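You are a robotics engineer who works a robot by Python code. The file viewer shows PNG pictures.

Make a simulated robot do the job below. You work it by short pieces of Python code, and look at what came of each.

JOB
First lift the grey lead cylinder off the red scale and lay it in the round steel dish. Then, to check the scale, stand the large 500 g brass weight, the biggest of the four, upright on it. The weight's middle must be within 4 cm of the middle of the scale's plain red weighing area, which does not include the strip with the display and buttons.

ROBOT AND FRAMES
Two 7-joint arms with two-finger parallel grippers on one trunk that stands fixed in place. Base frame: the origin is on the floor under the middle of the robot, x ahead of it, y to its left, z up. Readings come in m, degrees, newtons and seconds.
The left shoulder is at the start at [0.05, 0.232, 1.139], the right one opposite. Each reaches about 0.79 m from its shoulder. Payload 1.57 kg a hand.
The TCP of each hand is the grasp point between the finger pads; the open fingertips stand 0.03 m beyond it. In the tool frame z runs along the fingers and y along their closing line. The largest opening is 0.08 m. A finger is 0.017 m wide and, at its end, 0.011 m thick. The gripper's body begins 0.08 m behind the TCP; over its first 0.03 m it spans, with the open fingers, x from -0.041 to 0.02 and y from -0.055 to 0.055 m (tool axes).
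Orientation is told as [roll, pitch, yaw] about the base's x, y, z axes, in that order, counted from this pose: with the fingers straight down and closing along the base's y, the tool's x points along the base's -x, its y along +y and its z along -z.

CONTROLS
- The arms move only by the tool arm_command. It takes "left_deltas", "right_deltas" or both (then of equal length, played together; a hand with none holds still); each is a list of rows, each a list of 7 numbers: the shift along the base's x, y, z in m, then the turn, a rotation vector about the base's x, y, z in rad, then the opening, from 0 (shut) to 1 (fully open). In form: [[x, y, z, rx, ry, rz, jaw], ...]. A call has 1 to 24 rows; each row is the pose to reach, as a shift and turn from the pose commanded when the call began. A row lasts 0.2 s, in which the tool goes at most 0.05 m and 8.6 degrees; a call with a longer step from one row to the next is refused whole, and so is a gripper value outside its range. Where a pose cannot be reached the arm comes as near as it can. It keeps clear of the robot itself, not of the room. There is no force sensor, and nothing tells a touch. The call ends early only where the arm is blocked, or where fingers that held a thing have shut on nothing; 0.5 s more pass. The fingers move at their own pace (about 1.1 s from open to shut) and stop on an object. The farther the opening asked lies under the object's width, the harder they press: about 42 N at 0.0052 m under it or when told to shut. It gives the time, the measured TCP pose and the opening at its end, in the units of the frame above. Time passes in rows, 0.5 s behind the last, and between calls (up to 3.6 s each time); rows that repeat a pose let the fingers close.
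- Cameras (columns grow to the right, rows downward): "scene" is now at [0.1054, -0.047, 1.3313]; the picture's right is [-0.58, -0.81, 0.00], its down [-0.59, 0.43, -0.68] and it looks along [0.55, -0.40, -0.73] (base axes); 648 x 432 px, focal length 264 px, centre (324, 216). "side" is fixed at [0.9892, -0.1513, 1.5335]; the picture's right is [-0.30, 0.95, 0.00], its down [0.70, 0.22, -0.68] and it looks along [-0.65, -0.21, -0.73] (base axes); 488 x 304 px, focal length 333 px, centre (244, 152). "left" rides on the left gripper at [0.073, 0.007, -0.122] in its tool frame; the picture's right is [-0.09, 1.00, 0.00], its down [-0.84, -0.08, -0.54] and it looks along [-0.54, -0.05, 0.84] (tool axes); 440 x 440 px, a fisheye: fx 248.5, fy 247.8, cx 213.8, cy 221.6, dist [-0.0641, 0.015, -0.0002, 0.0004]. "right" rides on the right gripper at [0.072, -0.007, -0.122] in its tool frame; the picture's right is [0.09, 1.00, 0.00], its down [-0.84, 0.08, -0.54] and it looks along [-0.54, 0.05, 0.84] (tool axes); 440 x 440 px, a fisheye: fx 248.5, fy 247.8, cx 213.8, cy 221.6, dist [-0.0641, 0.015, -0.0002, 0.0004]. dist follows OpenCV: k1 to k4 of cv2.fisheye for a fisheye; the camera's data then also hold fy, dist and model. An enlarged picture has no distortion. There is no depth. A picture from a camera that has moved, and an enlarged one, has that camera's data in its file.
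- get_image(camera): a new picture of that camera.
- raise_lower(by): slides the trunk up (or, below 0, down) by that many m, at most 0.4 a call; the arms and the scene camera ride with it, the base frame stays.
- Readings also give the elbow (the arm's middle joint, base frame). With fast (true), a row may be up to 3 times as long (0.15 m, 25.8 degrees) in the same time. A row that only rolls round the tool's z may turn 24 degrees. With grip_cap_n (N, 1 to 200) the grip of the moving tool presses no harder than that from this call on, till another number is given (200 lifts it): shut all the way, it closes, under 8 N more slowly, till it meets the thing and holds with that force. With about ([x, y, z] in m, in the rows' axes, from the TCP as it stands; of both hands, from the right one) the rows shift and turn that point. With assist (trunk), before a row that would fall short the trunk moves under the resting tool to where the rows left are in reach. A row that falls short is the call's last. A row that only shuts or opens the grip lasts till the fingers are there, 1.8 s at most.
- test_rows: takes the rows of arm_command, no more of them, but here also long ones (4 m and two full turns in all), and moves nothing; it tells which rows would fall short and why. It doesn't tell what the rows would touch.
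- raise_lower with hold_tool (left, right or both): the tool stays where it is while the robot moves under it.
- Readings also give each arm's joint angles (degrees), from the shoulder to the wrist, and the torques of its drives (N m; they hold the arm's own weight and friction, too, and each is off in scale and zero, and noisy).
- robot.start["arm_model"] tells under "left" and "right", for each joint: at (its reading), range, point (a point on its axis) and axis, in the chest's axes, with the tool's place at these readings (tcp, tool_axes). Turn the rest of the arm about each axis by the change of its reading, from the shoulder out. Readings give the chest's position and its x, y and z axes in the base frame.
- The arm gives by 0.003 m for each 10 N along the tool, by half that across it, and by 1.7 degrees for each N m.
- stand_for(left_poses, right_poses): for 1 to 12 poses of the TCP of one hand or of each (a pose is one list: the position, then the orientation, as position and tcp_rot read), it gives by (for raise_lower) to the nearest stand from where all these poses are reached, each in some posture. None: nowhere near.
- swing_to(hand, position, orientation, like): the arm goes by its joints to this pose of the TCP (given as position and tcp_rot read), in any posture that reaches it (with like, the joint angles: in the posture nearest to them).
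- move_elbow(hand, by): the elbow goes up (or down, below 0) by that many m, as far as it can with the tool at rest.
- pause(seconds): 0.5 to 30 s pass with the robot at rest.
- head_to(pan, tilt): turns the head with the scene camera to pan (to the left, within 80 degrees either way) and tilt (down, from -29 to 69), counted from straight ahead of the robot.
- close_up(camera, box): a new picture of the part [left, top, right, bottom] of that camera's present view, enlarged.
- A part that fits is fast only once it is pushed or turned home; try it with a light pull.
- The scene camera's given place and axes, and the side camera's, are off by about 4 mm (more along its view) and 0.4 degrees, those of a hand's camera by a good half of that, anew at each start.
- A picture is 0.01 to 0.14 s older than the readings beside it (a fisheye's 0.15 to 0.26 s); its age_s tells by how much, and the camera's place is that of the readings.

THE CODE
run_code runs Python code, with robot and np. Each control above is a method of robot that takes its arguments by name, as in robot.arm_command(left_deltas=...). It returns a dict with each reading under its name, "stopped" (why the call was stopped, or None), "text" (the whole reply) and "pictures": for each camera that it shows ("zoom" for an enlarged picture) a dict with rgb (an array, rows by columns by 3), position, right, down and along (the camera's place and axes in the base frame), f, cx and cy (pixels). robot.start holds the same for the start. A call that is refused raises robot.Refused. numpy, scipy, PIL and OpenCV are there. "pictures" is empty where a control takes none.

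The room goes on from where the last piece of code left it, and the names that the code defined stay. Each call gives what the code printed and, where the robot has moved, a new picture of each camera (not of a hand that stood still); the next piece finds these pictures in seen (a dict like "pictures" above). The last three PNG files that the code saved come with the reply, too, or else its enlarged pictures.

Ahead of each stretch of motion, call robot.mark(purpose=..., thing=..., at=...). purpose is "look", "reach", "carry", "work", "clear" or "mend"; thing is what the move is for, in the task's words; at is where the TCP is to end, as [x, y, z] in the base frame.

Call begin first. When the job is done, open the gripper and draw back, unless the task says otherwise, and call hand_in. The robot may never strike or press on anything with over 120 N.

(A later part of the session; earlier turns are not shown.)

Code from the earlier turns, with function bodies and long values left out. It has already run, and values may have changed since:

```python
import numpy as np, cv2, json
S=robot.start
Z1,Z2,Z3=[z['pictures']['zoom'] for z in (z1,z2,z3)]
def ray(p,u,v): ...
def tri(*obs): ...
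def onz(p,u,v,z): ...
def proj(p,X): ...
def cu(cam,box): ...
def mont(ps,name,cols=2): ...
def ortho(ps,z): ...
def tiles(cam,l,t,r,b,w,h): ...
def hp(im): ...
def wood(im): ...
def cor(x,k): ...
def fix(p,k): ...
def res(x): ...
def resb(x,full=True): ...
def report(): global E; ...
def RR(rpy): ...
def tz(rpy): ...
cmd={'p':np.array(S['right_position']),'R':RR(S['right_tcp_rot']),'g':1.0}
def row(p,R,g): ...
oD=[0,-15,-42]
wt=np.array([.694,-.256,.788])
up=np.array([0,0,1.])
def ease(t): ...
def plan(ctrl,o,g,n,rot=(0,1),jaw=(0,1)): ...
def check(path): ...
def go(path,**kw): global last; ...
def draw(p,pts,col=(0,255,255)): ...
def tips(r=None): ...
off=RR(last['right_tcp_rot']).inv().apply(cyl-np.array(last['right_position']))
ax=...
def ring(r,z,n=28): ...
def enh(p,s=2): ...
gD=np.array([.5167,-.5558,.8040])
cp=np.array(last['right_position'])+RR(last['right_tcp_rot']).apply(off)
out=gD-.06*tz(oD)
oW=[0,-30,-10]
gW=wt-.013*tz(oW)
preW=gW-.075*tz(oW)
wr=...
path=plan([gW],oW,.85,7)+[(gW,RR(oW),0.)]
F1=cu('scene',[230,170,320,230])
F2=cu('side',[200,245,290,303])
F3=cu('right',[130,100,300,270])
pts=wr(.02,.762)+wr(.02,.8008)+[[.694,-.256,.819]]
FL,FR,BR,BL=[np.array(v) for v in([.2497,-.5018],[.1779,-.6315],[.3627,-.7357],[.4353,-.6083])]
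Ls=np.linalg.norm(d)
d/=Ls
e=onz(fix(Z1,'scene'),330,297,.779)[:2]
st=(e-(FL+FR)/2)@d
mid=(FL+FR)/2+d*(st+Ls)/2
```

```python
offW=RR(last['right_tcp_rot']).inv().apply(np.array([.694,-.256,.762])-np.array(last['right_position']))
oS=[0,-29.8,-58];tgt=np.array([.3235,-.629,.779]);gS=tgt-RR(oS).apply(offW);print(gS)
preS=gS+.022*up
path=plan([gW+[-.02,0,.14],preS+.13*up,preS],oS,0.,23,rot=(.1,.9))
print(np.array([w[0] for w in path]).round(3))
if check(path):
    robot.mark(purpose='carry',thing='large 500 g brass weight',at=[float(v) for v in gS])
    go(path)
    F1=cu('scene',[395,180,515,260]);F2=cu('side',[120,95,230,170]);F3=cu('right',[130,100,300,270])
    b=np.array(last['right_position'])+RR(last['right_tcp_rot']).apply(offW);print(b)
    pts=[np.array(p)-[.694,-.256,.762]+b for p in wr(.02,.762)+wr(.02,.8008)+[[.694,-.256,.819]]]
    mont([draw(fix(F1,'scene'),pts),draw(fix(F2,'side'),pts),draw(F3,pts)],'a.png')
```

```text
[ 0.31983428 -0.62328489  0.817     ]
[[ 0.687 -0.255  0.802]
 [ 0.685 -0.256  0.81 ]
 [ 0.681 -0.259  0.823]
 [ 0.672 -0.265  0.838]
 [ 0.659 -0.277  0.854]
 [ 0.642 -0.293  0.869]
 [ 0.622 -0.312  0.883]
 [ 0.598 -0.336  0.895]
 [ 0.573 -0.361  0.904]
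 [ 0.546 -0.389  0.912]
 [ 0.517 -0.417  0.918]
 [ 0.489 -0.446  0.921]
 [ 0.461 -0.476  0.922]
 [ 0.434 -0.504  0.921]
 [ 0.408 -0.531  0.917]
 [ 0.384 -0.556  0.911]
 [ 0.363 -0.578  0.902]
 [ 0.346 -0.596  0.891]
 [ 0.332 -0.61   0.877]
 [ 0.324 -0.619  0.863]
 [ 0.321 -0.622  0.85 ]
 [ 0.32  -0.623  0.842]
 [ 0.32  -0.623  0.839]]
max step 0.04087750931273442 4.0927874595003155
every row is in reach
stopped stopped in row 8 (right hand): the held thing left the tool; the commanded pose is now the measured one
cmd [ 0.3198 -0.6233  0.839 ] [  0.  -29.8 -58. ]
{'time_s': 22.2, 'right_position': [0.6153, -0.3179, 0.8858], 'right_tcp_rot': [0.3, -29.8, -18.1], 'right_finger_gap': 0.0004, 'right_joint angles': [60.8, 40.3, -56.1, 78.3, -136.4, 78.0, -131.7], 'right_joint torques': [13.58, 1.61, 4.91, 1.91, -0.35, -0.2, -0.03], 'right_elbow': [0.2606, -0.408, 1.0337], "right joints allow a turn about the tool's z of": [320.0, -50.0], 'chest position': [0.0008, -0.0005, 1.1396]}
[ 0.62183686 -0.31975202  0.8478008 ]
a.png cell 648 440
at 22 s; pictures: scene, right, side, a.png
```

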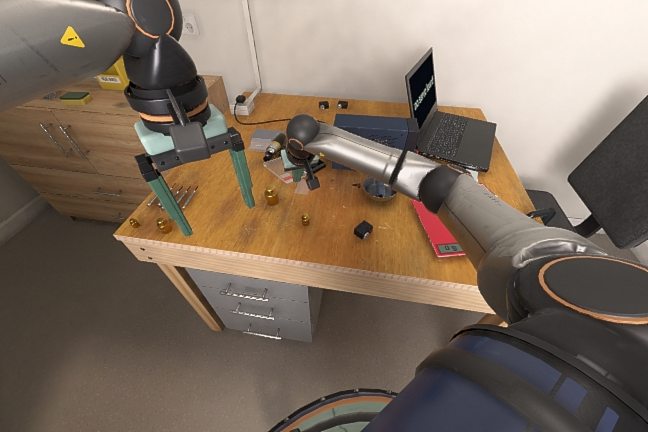

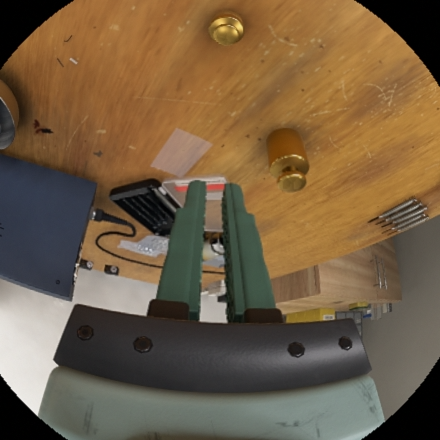

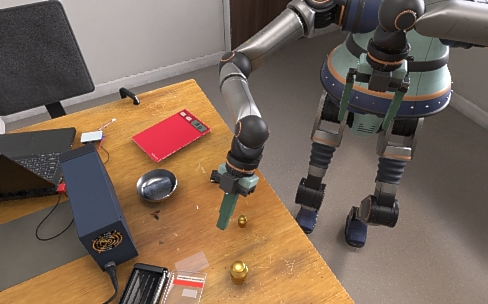

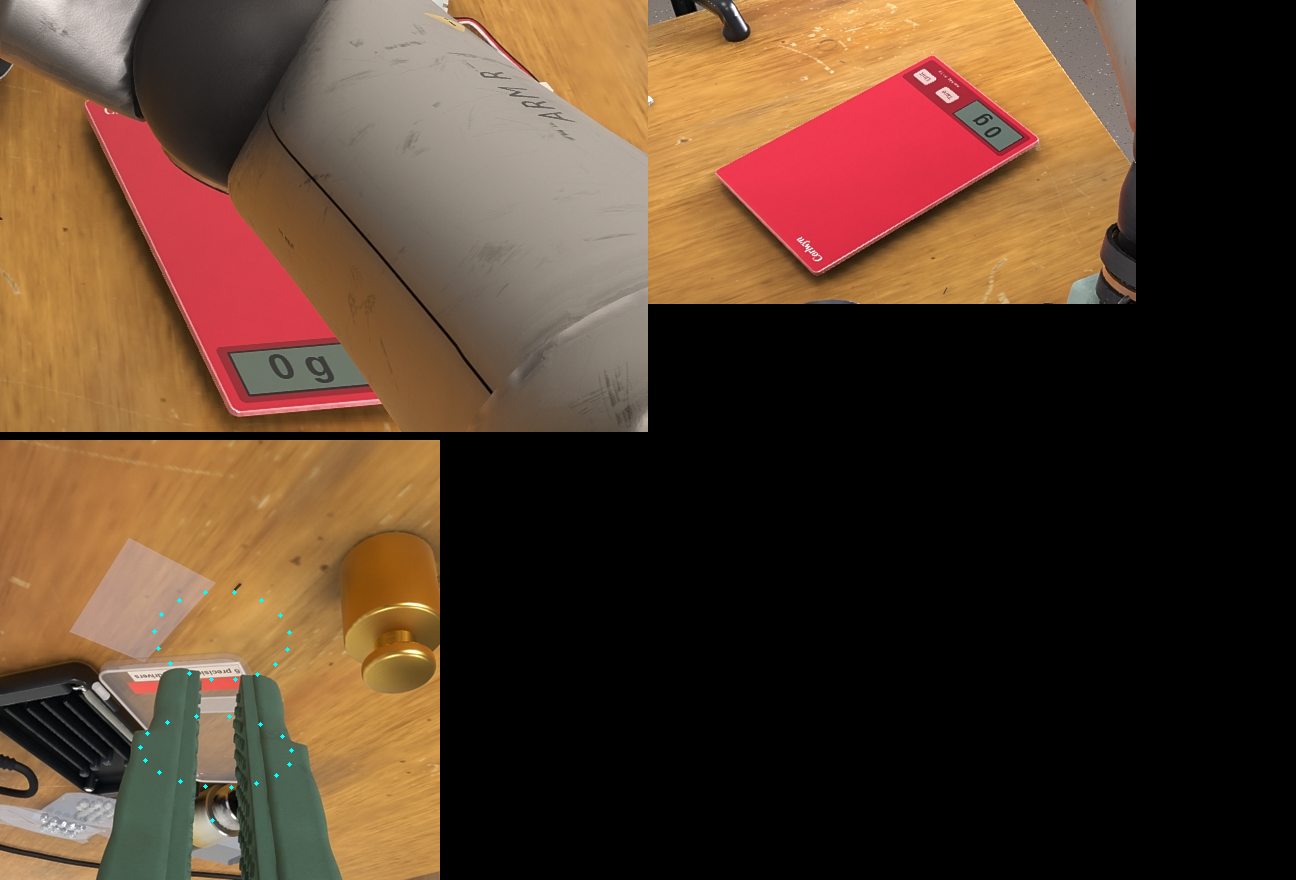

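```python
print(last['text'])
cmd['p']=np.array(last['right_position']);cmd['R']=RR(last['right_tcp_rot']);cmd['g']=0.
def go(path,**kw):
    global last
    last=robot.arm_command(right_deltas=[row(*w) for w in path],**kw)
    cmd['p'],cmd['R'],cmd['g']=path[-1]
    if last['stopped']:
        cmd['p']=np.array(last['right_position']);cmd['R']=RR(last['right_tcp_rot'])
    print('stopped',last['stopped']);print('cmd',cmd['p'].round(4),cmd['R'].as_euler('xyz',degrees=True).round(1))
    print({k:v for k,v in last.items() if k.startswith('right') or k in('time_s','chest position')})
    return last
V1=cu('scene',[247,181,295,213]);V2=cu('side',[213,254,265,288]);V3=cu('right',[245,118,329,202]);V4=cu('right',[150,170,290,320])
mont([V1,V2,V3,V4],'a.png')
```

```text
time_s: 22.2
left_position: [0.405, -0.0722, 1.0834]
left_tcp_rot: [0.0, 0.0, 0.1]
left_finger_gap: 0.0798
left_joint angles: [112.3, -2.7, -88.4, 72.3, -68.8, 97.0, -103.3]
left_joint torques: [12.03, 1.29, 3.75, -1.61, 0.13, -0.03, -0.08]
left_elbow: [0.3222, 0.1992, 1.2515]
right_position: [0.6153, -0.3179, 0.8858]
right_tcp_rot: [0.3, -29.8, -18.1]
right_finger_gap: 0.0004
right_joint angles: [60.8, 40.3, -56.1, 78.3, -136.4, 78.0, -131.7]
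right_joint torques: [13.58, 1.61, 4.91, 1.91, -0.35, -0.2, -0.03]
right_elbow: [0.2606, -0.408, 1.0337]
right joints allow a turn about the tool's z of: [320.0, -50.0]
trunk travel left (down, up): [-0.308, 0.135]
chest position: [0.0008, -0.0005, 1.1396]
chest axes: [[1.0, 0.0, -0.0002], [0.0, 1.0, -0.0002], [0.0002, 0.0002, 1.0]]
head pan, tilt: [-35.7, 47.0]
stopped in row 8 (right hand): the held thing left the tool; the commanded pose is now the measured one
a.png cell 648 440
at 22 s; pictures: a.png
```

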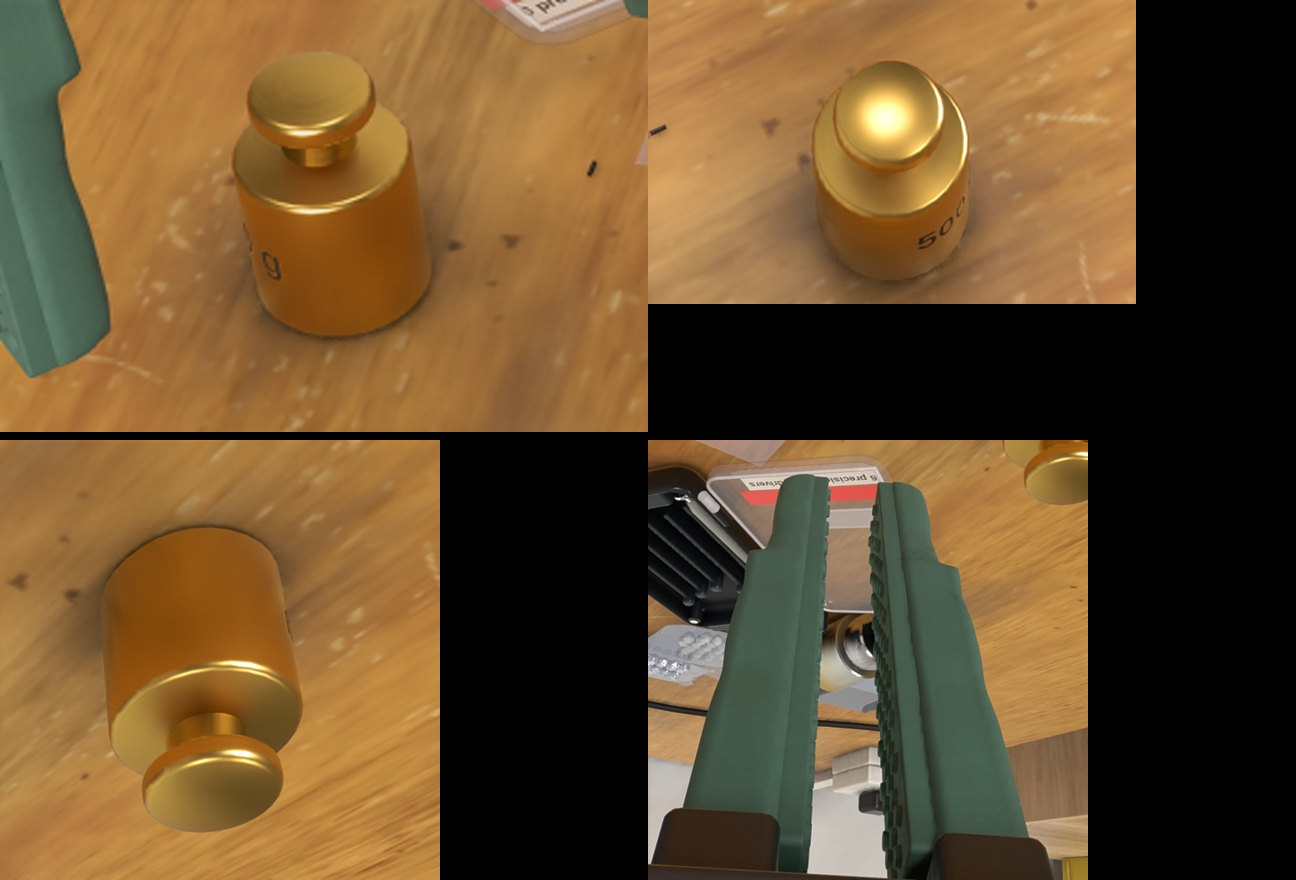

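```python
B1,B2=fix(V1,'scene'),fix(V2,'side')
print('knob',tri((B1,311,91),(B2,889-648,111)),'body top',tri((B1,322,154),(B2,890-648,144)))
V5=cu('right',[150,170,290,320]);V6=robot.get_image(camera='right')['pictures']['right']
print(V5['age_s'],V6['age_s'],V3['age_s'])
mont([V5,V6],'a.png')
```

```text
knob (array([ 0.6872, -0.262 ,  0.8193]), [0.0001, 0.0001]) body top (array([ 0.6875, -0.2619,  0.8007]), [0.0001, 0.0001])
0.252 0.252 0.252
a.png cell 440 440
at 22 s; pictures: a.png
```

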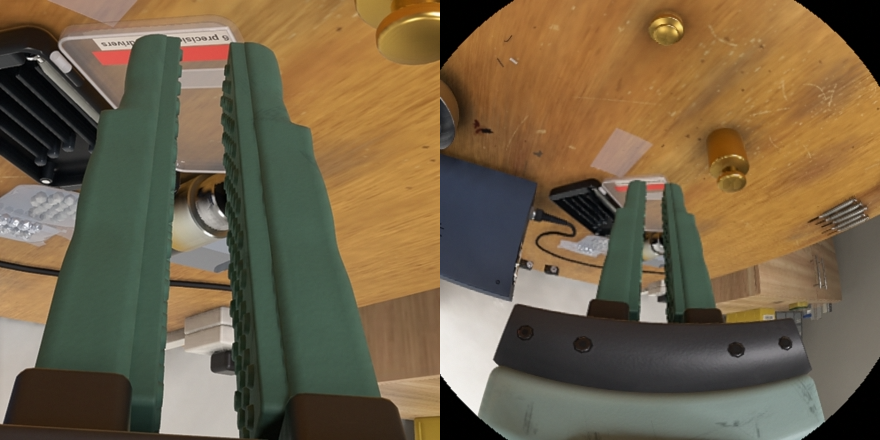

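```python
wb=np.array([.6875,-.262,.762])
gW=wb+[0,0,.024]-.012*tz(oW);print(gW)
path=plan([gW-.10*tz(oW),gW-.085*tz(oW),gW-.06*tz(oW),gW],oW,.85,15,rot=(0,.6),jaw=(0,.15))
for w in path:
    l=RR(oW).inv().apply(w[0]-gW);print(l.round(4),round(w[2],2))
path+=[(gW,RR(oW),0.)]
if check(path):
    robot.mark(purpose='mend',thing='large 500 g brass weight',at=[float(v) for v in gW])
    go(path,grip_cap_n=200)
    def wpts(b):return [np.array(p)-[.694,-.256,.762]+b for p in wr(.02,.762)+wr(.02,.8008)+[[.694,-.256,.819]]]
    F1=cu('scene',[235,175,307,223]);F2=cu('side',[205,248,275,292]);F3=cu('right',[130,110,300,280])
    pts=wpts(wb);K0=(F1,F2,F3)
    mont([draw(fix(F1,'scene'),pts),draw(fix(F2,'side'),pts),draw(F3,pts)],'a.png')
```

```text
[ 0.68159115 -0.26095811  0.7963923 ]
[-0.0032 -0.0659  0.105 ] 0.38
[-0.003  -0.0611  0.1046] 0.76
[-0.0026 -0.0532  0.1037] 0.85
[-0.0021 -0.0427  0.1022] 0.85
[-0.0015 -0.0302  0.0994] 0.85
[-0.0008 -0.0169  0.0939] 0.85
[-0.0003 -0.0062  0.0829] 0.85
[-0.0001 -0.0017  0.0678] 0.85
[-0.     -0.0004  0.0524] 0.85
[-0.     -0.0001  0.0379] 0.85
[-0.     -0.      0.0251] 0.85
[-0.     -0.      0.0145] 0.85
[-0.     -0.      0.0066] 0.85
[-0.     -0.      0.0017] 0.85
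[0. 0. 0.] 0.85
max step 0.01576478353113942 1.3817547752931822
every row is in reach
stopped None
cmd [ 0.6816 -0.261   0.7964] [ -0. -30. -10.]
{'time_s': 26.5, 'right_position': [0.6821, -0.2605, 0.7964], 'right_tcp_rot': [-0.1, -30.0, -9.8], 'right_finger_gap': 0.0391, 'right_joint angles': [63.1, 20.2, -61.7, 43.7, -136.7, 57.9, -145.7], 'right_joint torques': [15.33, 0.54, 3.0, 2.2, -0.28, -0.38, 0.01], 'right_elbow': [0.3056, -0.3176, 1.0205], "right joints allow a turn about the tool's z of": [330.0, -30.0], 'chest position': [0.0006, -0.0006, 1.1396]}
a.png cell 648 440
at 27 s; pictures: scene, right, side, a.png
```

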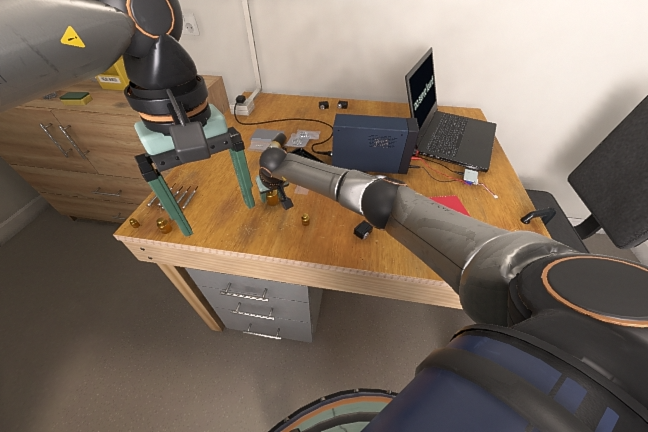

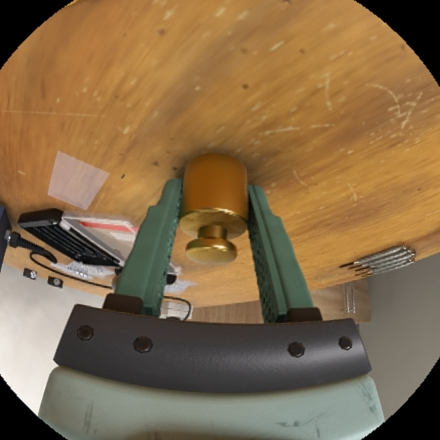

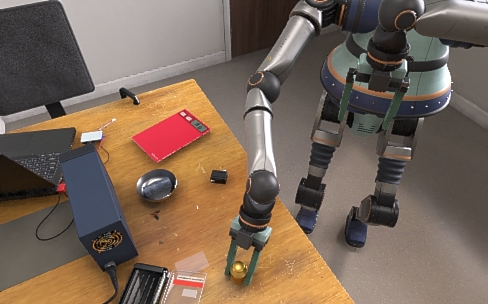

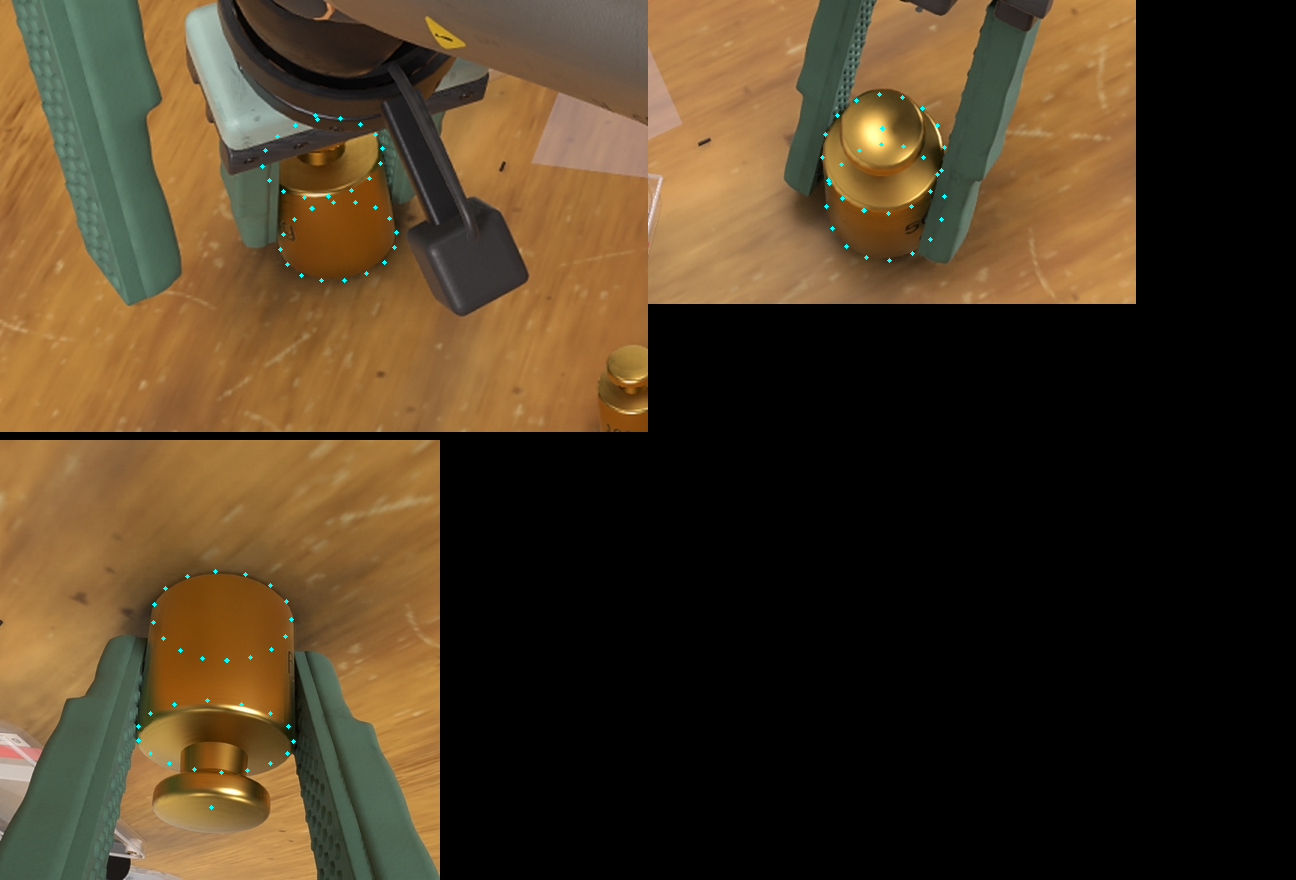

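```python
offW=RR(last['right_tcp_rot']).inv().apply(wb-np.array(last['right_position']))
oS=[0,-30,-58];gS=tgt-RR(oS).apply(offW)
robot.mark(purpose='carry',thing='large 500 g brass weight',at=[float(v) for v in gS])
go(plan([gW+.012*up],oW,0.,5))
def lookW():
    global F1,F2,F3
    b=np.array(last['right_position'])+RR(last['right_tcp_rot']).apply(offW);print('bottom',b)
    u,v=proj(S['pictures']['scene'],b+.025*up)[0].astype(int).tolist();F1=cu('scene',[u-36,v-24,u+36,v+24])
    u,v=proj(S['pictures']['side'],b+.025*up)[0].astype(int).tolist();F2=cu('side',[u-35,v-22,u+35,v+22]);F3=cu('right',[130,110,300,280])
    pts=wpts(b)
    mont([draw(fix(F1,'scene'),pts),draw(fix(F2,'side'),pts),draw(F3,pts),K0[2]],'a.png')
lookW()
```

```text
stopped None
cmd [ 0.6816 -0.261   0.8084] [ -0. -30. -10.]
{'time_s': 27.9, 'right_position': [0.6819, -0.2618, 0.8069], 'right_tcp_rot': [-0.2, -29.8, -9.8], 'right_finger_gap': 0.0391, 'right_joint angles': [63.8, 21.0, -61.7, 45.5, -136.3, 59.7, -145.3], 'right_joint torques': [19.17, 0.1, 4.51, 2.98, -0.56, -0.9, 0.03], 'right_elbow': [0.3052, -0.3209, 1.0266], "right joints allow a turn about the tool's z of": [330.0, -30.0], 'chest position': [0.0011, -0.0007, 1.1396]}
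bottom [ 0.68717146 -0.2633355   0.77248163]
a.png cell 648 440
at 28 s; pictures: scene, right, side, a.png
```

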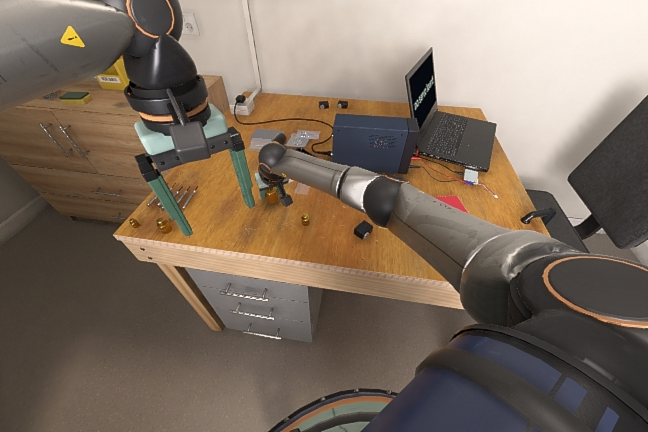

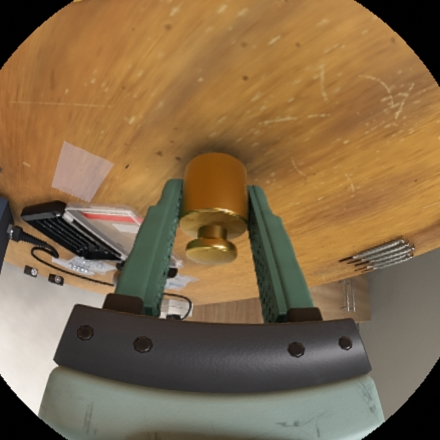

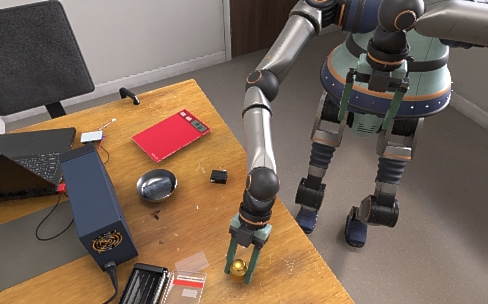

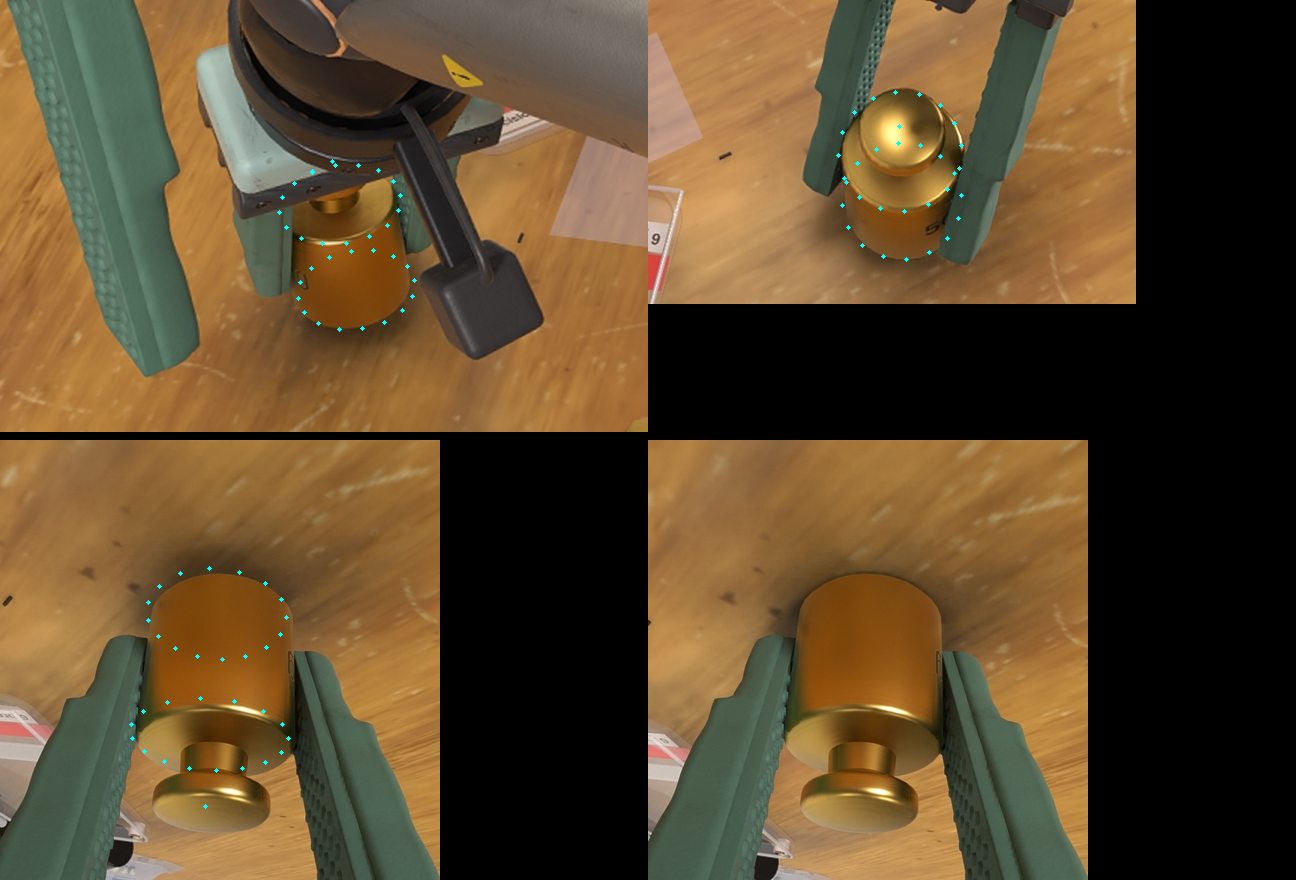

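```python
preS=gS+.018*up
path=plan([cmd['p']+[-.01,0,.085],preS+.075*up,preS],oS,0.,24,rot=(.1,.9))
print(np.array([w[0] for w in path]).round(3)[::2])
if check(path):
    robot.mark(purpose='carry',thing='large 500 g brass weight',at=[float(v) for v in gS])
    go(path);lookW()
```

```text
[[ 0.681 -0.261  0.811]
 [ 0.674 -0.267  0.826]
 [ 0.652 -0.288  0.845]
 [ 0.617 -0.321  0.86 ]
 [ 0.574 -0.364  0.871]
 [ 0.526 -0.413  0.878]
 [ 0.476 -0.464  0.881]
 [ 0.428 -0.514  0.879]
 [ 0.385 -0.558  0.873]
 [ 0.351 -0.593  0.863]
 [ 0.328 -0.617  0.849]
 [ 0.321 -0.624  0.834]]
max step 0.03571930913153321 3.9094913614701317
every row is in reach
stopped None
cmd [ 0.321  -0.624   0.8314] [  0. -30. -58.]
{'time_s': 33.0, 'right_position': [0.3222, -0.6241, 0.8293], 'right_tcp_rot': [-0.5, -30.0, -57.8], 'right_finger_gap': 0.0391, 'right_joint angles': [29.2, 102.0, -65.0, 102.8, -124.7, 45.0, -94.0], 'right_joint torques': [4.9, 10.18, 6.23, -0.7, -0.8, -0.11, 0.05], 'right_elbow': [0.0345, -0.5223, 1.1807], "right joints allow a turn about the tool's z of": [270.0, -80.0], 'chest position': [0.0008, -0.0011, 1.1391]}
bottom [ 0.32450488 -0.62923588  0.79490407]
a.png cell 648 440
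at 33 s; pictures: scene, right, side, a.png
```

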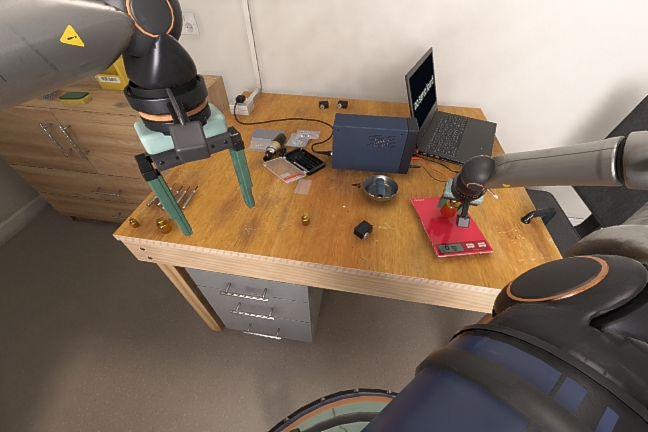

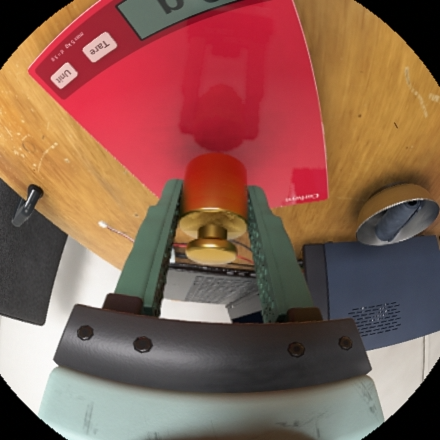

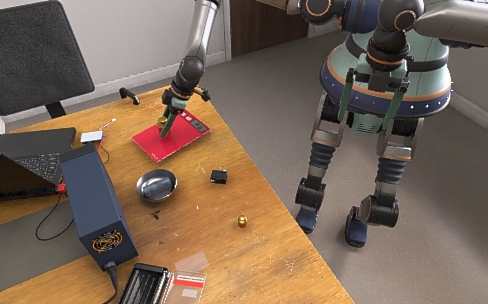

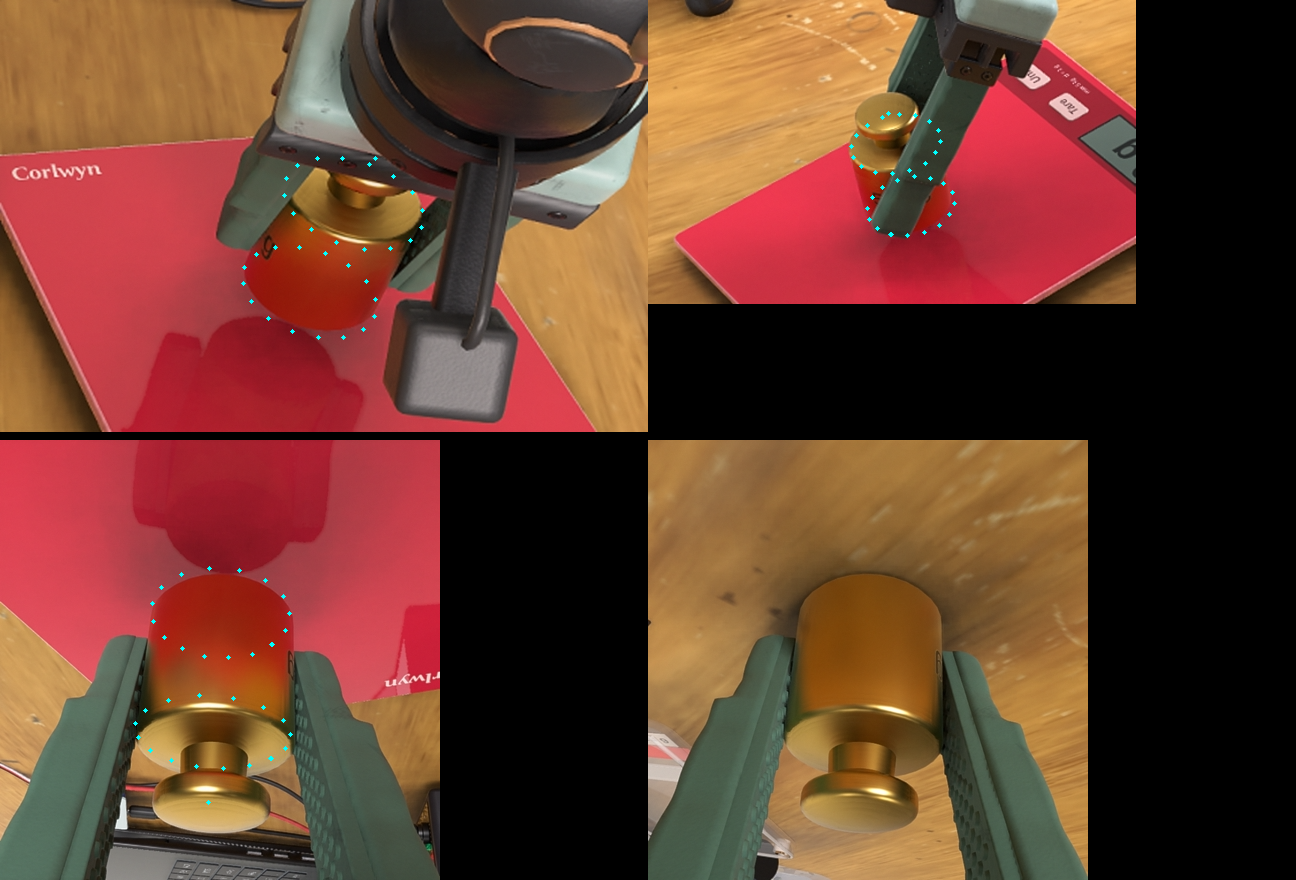

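```python
robot.mark(purpose='carry',thing='large 500 g brass weight',at=[float(v) for v in gS])
go(plan([gS],oS,0.,5))
F1=cu('scene',[395,180,515,260]);F2=cu('side',[125,98,215,166]);F3=cu('right',[130,110,300,280])
mont([F1,F2,F3],'a.png')
```

```text
stopped None
cmd [ 0.321  -0.624   0.8134] [  0. -30. -58.]
{'time_s': 34.2, 'right_position': [0.3215, -0.6241, 0.8137], 'right_tcp_rot': [-0.4, -30.0, -57.8], 'right_finger_gap': 0.0391, 'right_joint angles': [28.3, 99.9, -66.2, 101.4, -127.4, 43.7, -91.8], 'right_joint torques': [4.19, 10.33, 5.11, -0.73, -0.62, -0.04, 0.01], 'right_elbow': [0.0439, -0.5249, 1.1731], "right joints allow a turn about the tool's z of": [270.0, -80.0], 'chest position': [0.0008, -0.0009, 1.1391]}
a.png cell 648 440
at 34 s; pictures: scene, right, side, a.png
```

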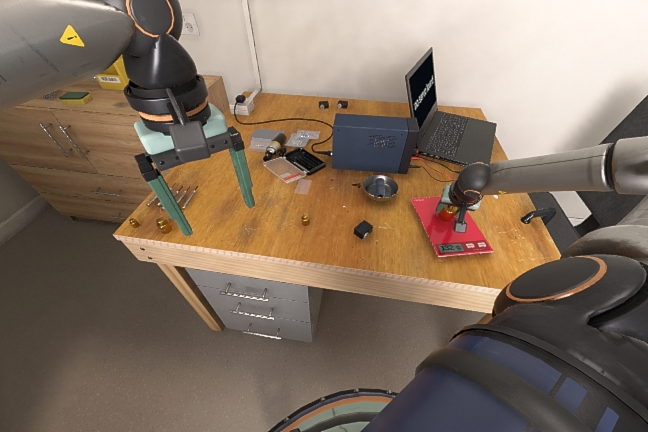

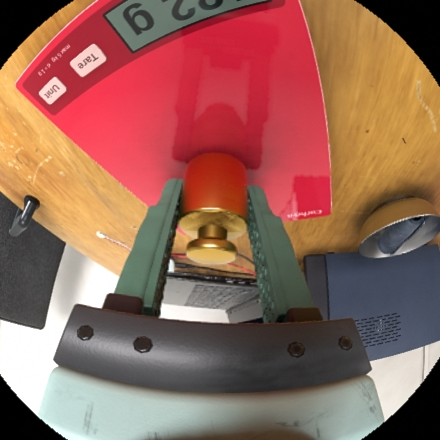

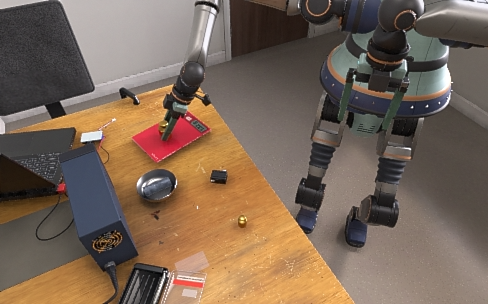

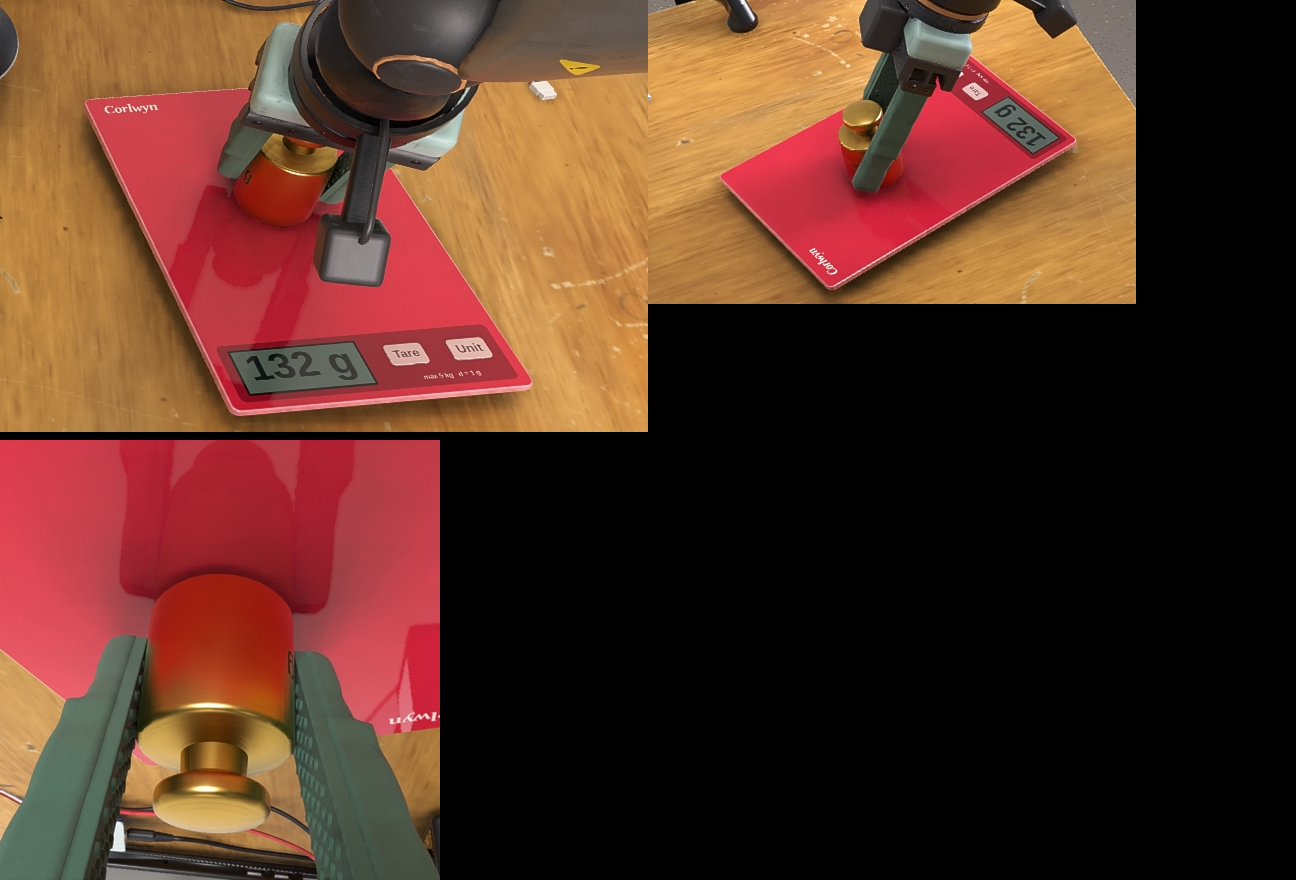

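```python
end=gS-.12*tz(oS)+.04*up
path=[(gS,RR(oS),.85)];cmd['g']=.85
path+=plan([gS-.08*tz(oS),end],oS,.85,10)
if check(path):
    robot.mark(purpose='clear',thing='large 500 g brass weight',at=[float(v) for v in end])
    go(path)
F1=cu('scene',[395,180,515,260]);F2=cu('side',[125,98,215,166]);F3=cu('right',[130,60,300,230]);F4=cu('side',[122,160,192,204])
pts=wpts(np.r_[mid,.779])
mont([draw(fix(F1,'scene'),pts),draw(fix(F2,'side'),pts),draw(F3,pts),draw(fix(F4,'side'),ring(.0547,.796))],'a.png')
```

```text
max step 0.024160093546303964 1.8218915724690907e-15
every row is in reach
stopped None
cmd [ 0.2892 -0.5731  0.9573] [  0. -30. -58.]
{'time_s': 37.2, 'right_position': [0.2896, -0.5719, 0.9578], 'right_tcp_rot': [-0.4, -30.2, -57.9], 'right_finger_gap': 0.0682, 'right_joint angles': [33.4, 122.6, -55.0, 122.9, -108.7, 53.6, -97.9], 'right_joint torques': [2.02, 7.36, 4.66, -1.55, -0.37, 0.02, 0.01], 'right_elbow': [-0.0193, -0.488, 1.2672], "right joints allow a turn about the tool's z of": [280.0, -90.0], 'chest position': [0.0006, -0.0006, 1.1391]}
a.png cell 648 440
at 37 s; pictures: scene, right, side, a.png
```

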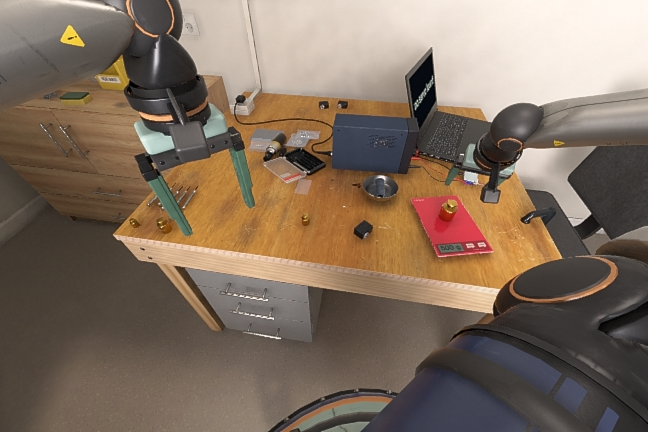

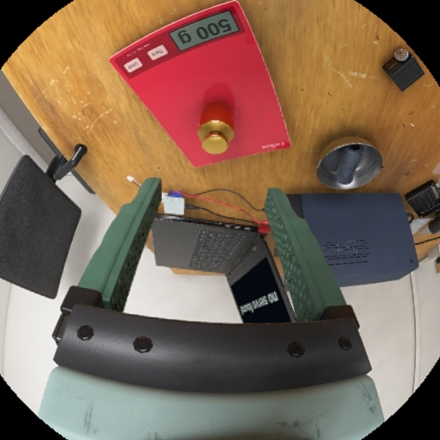

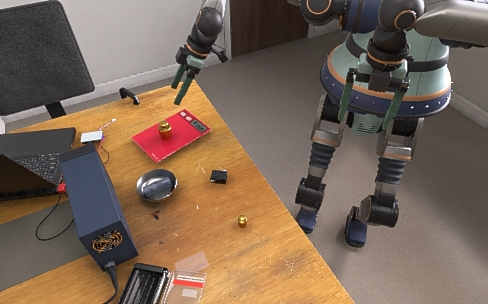

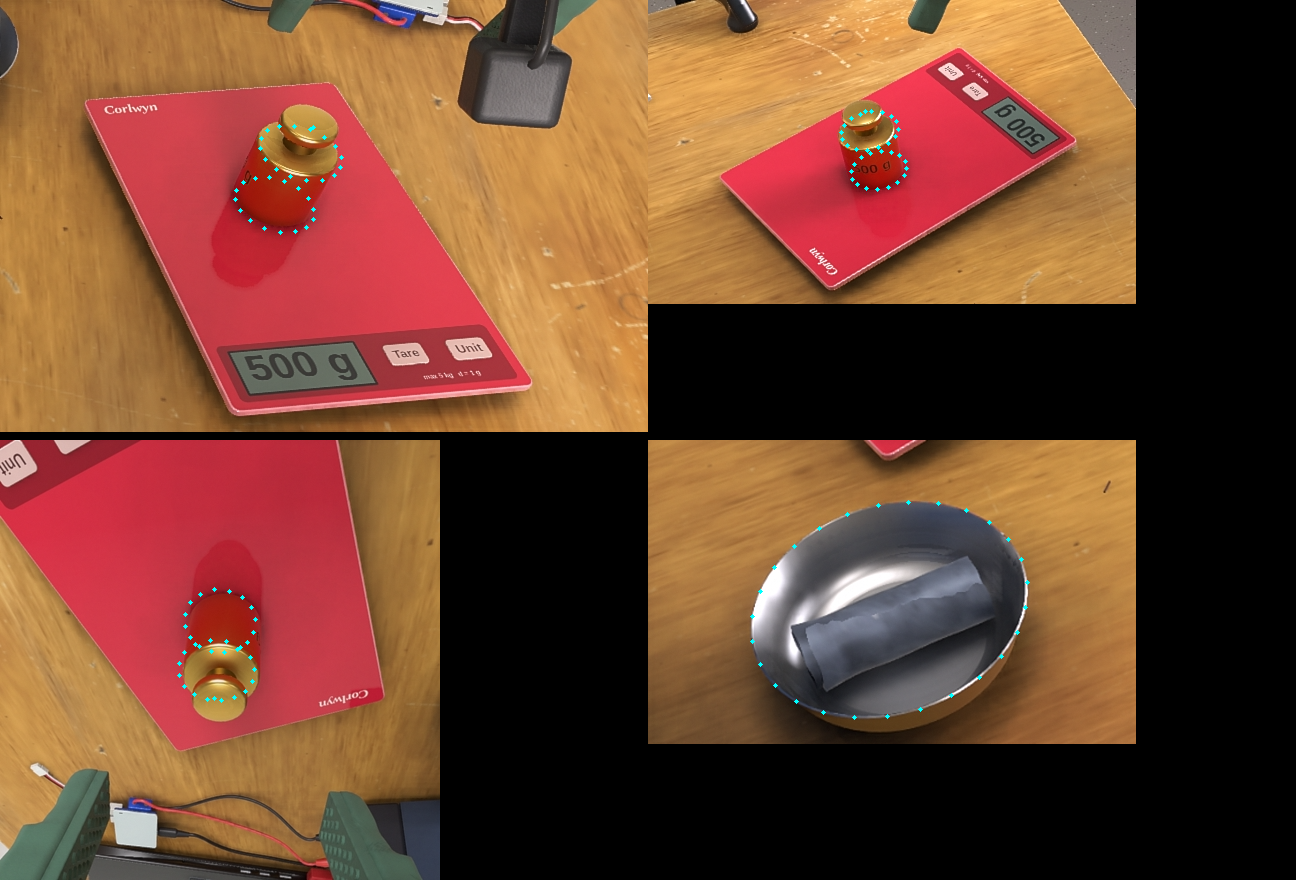

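Request:
hand_in()

```text
Handed in.
```

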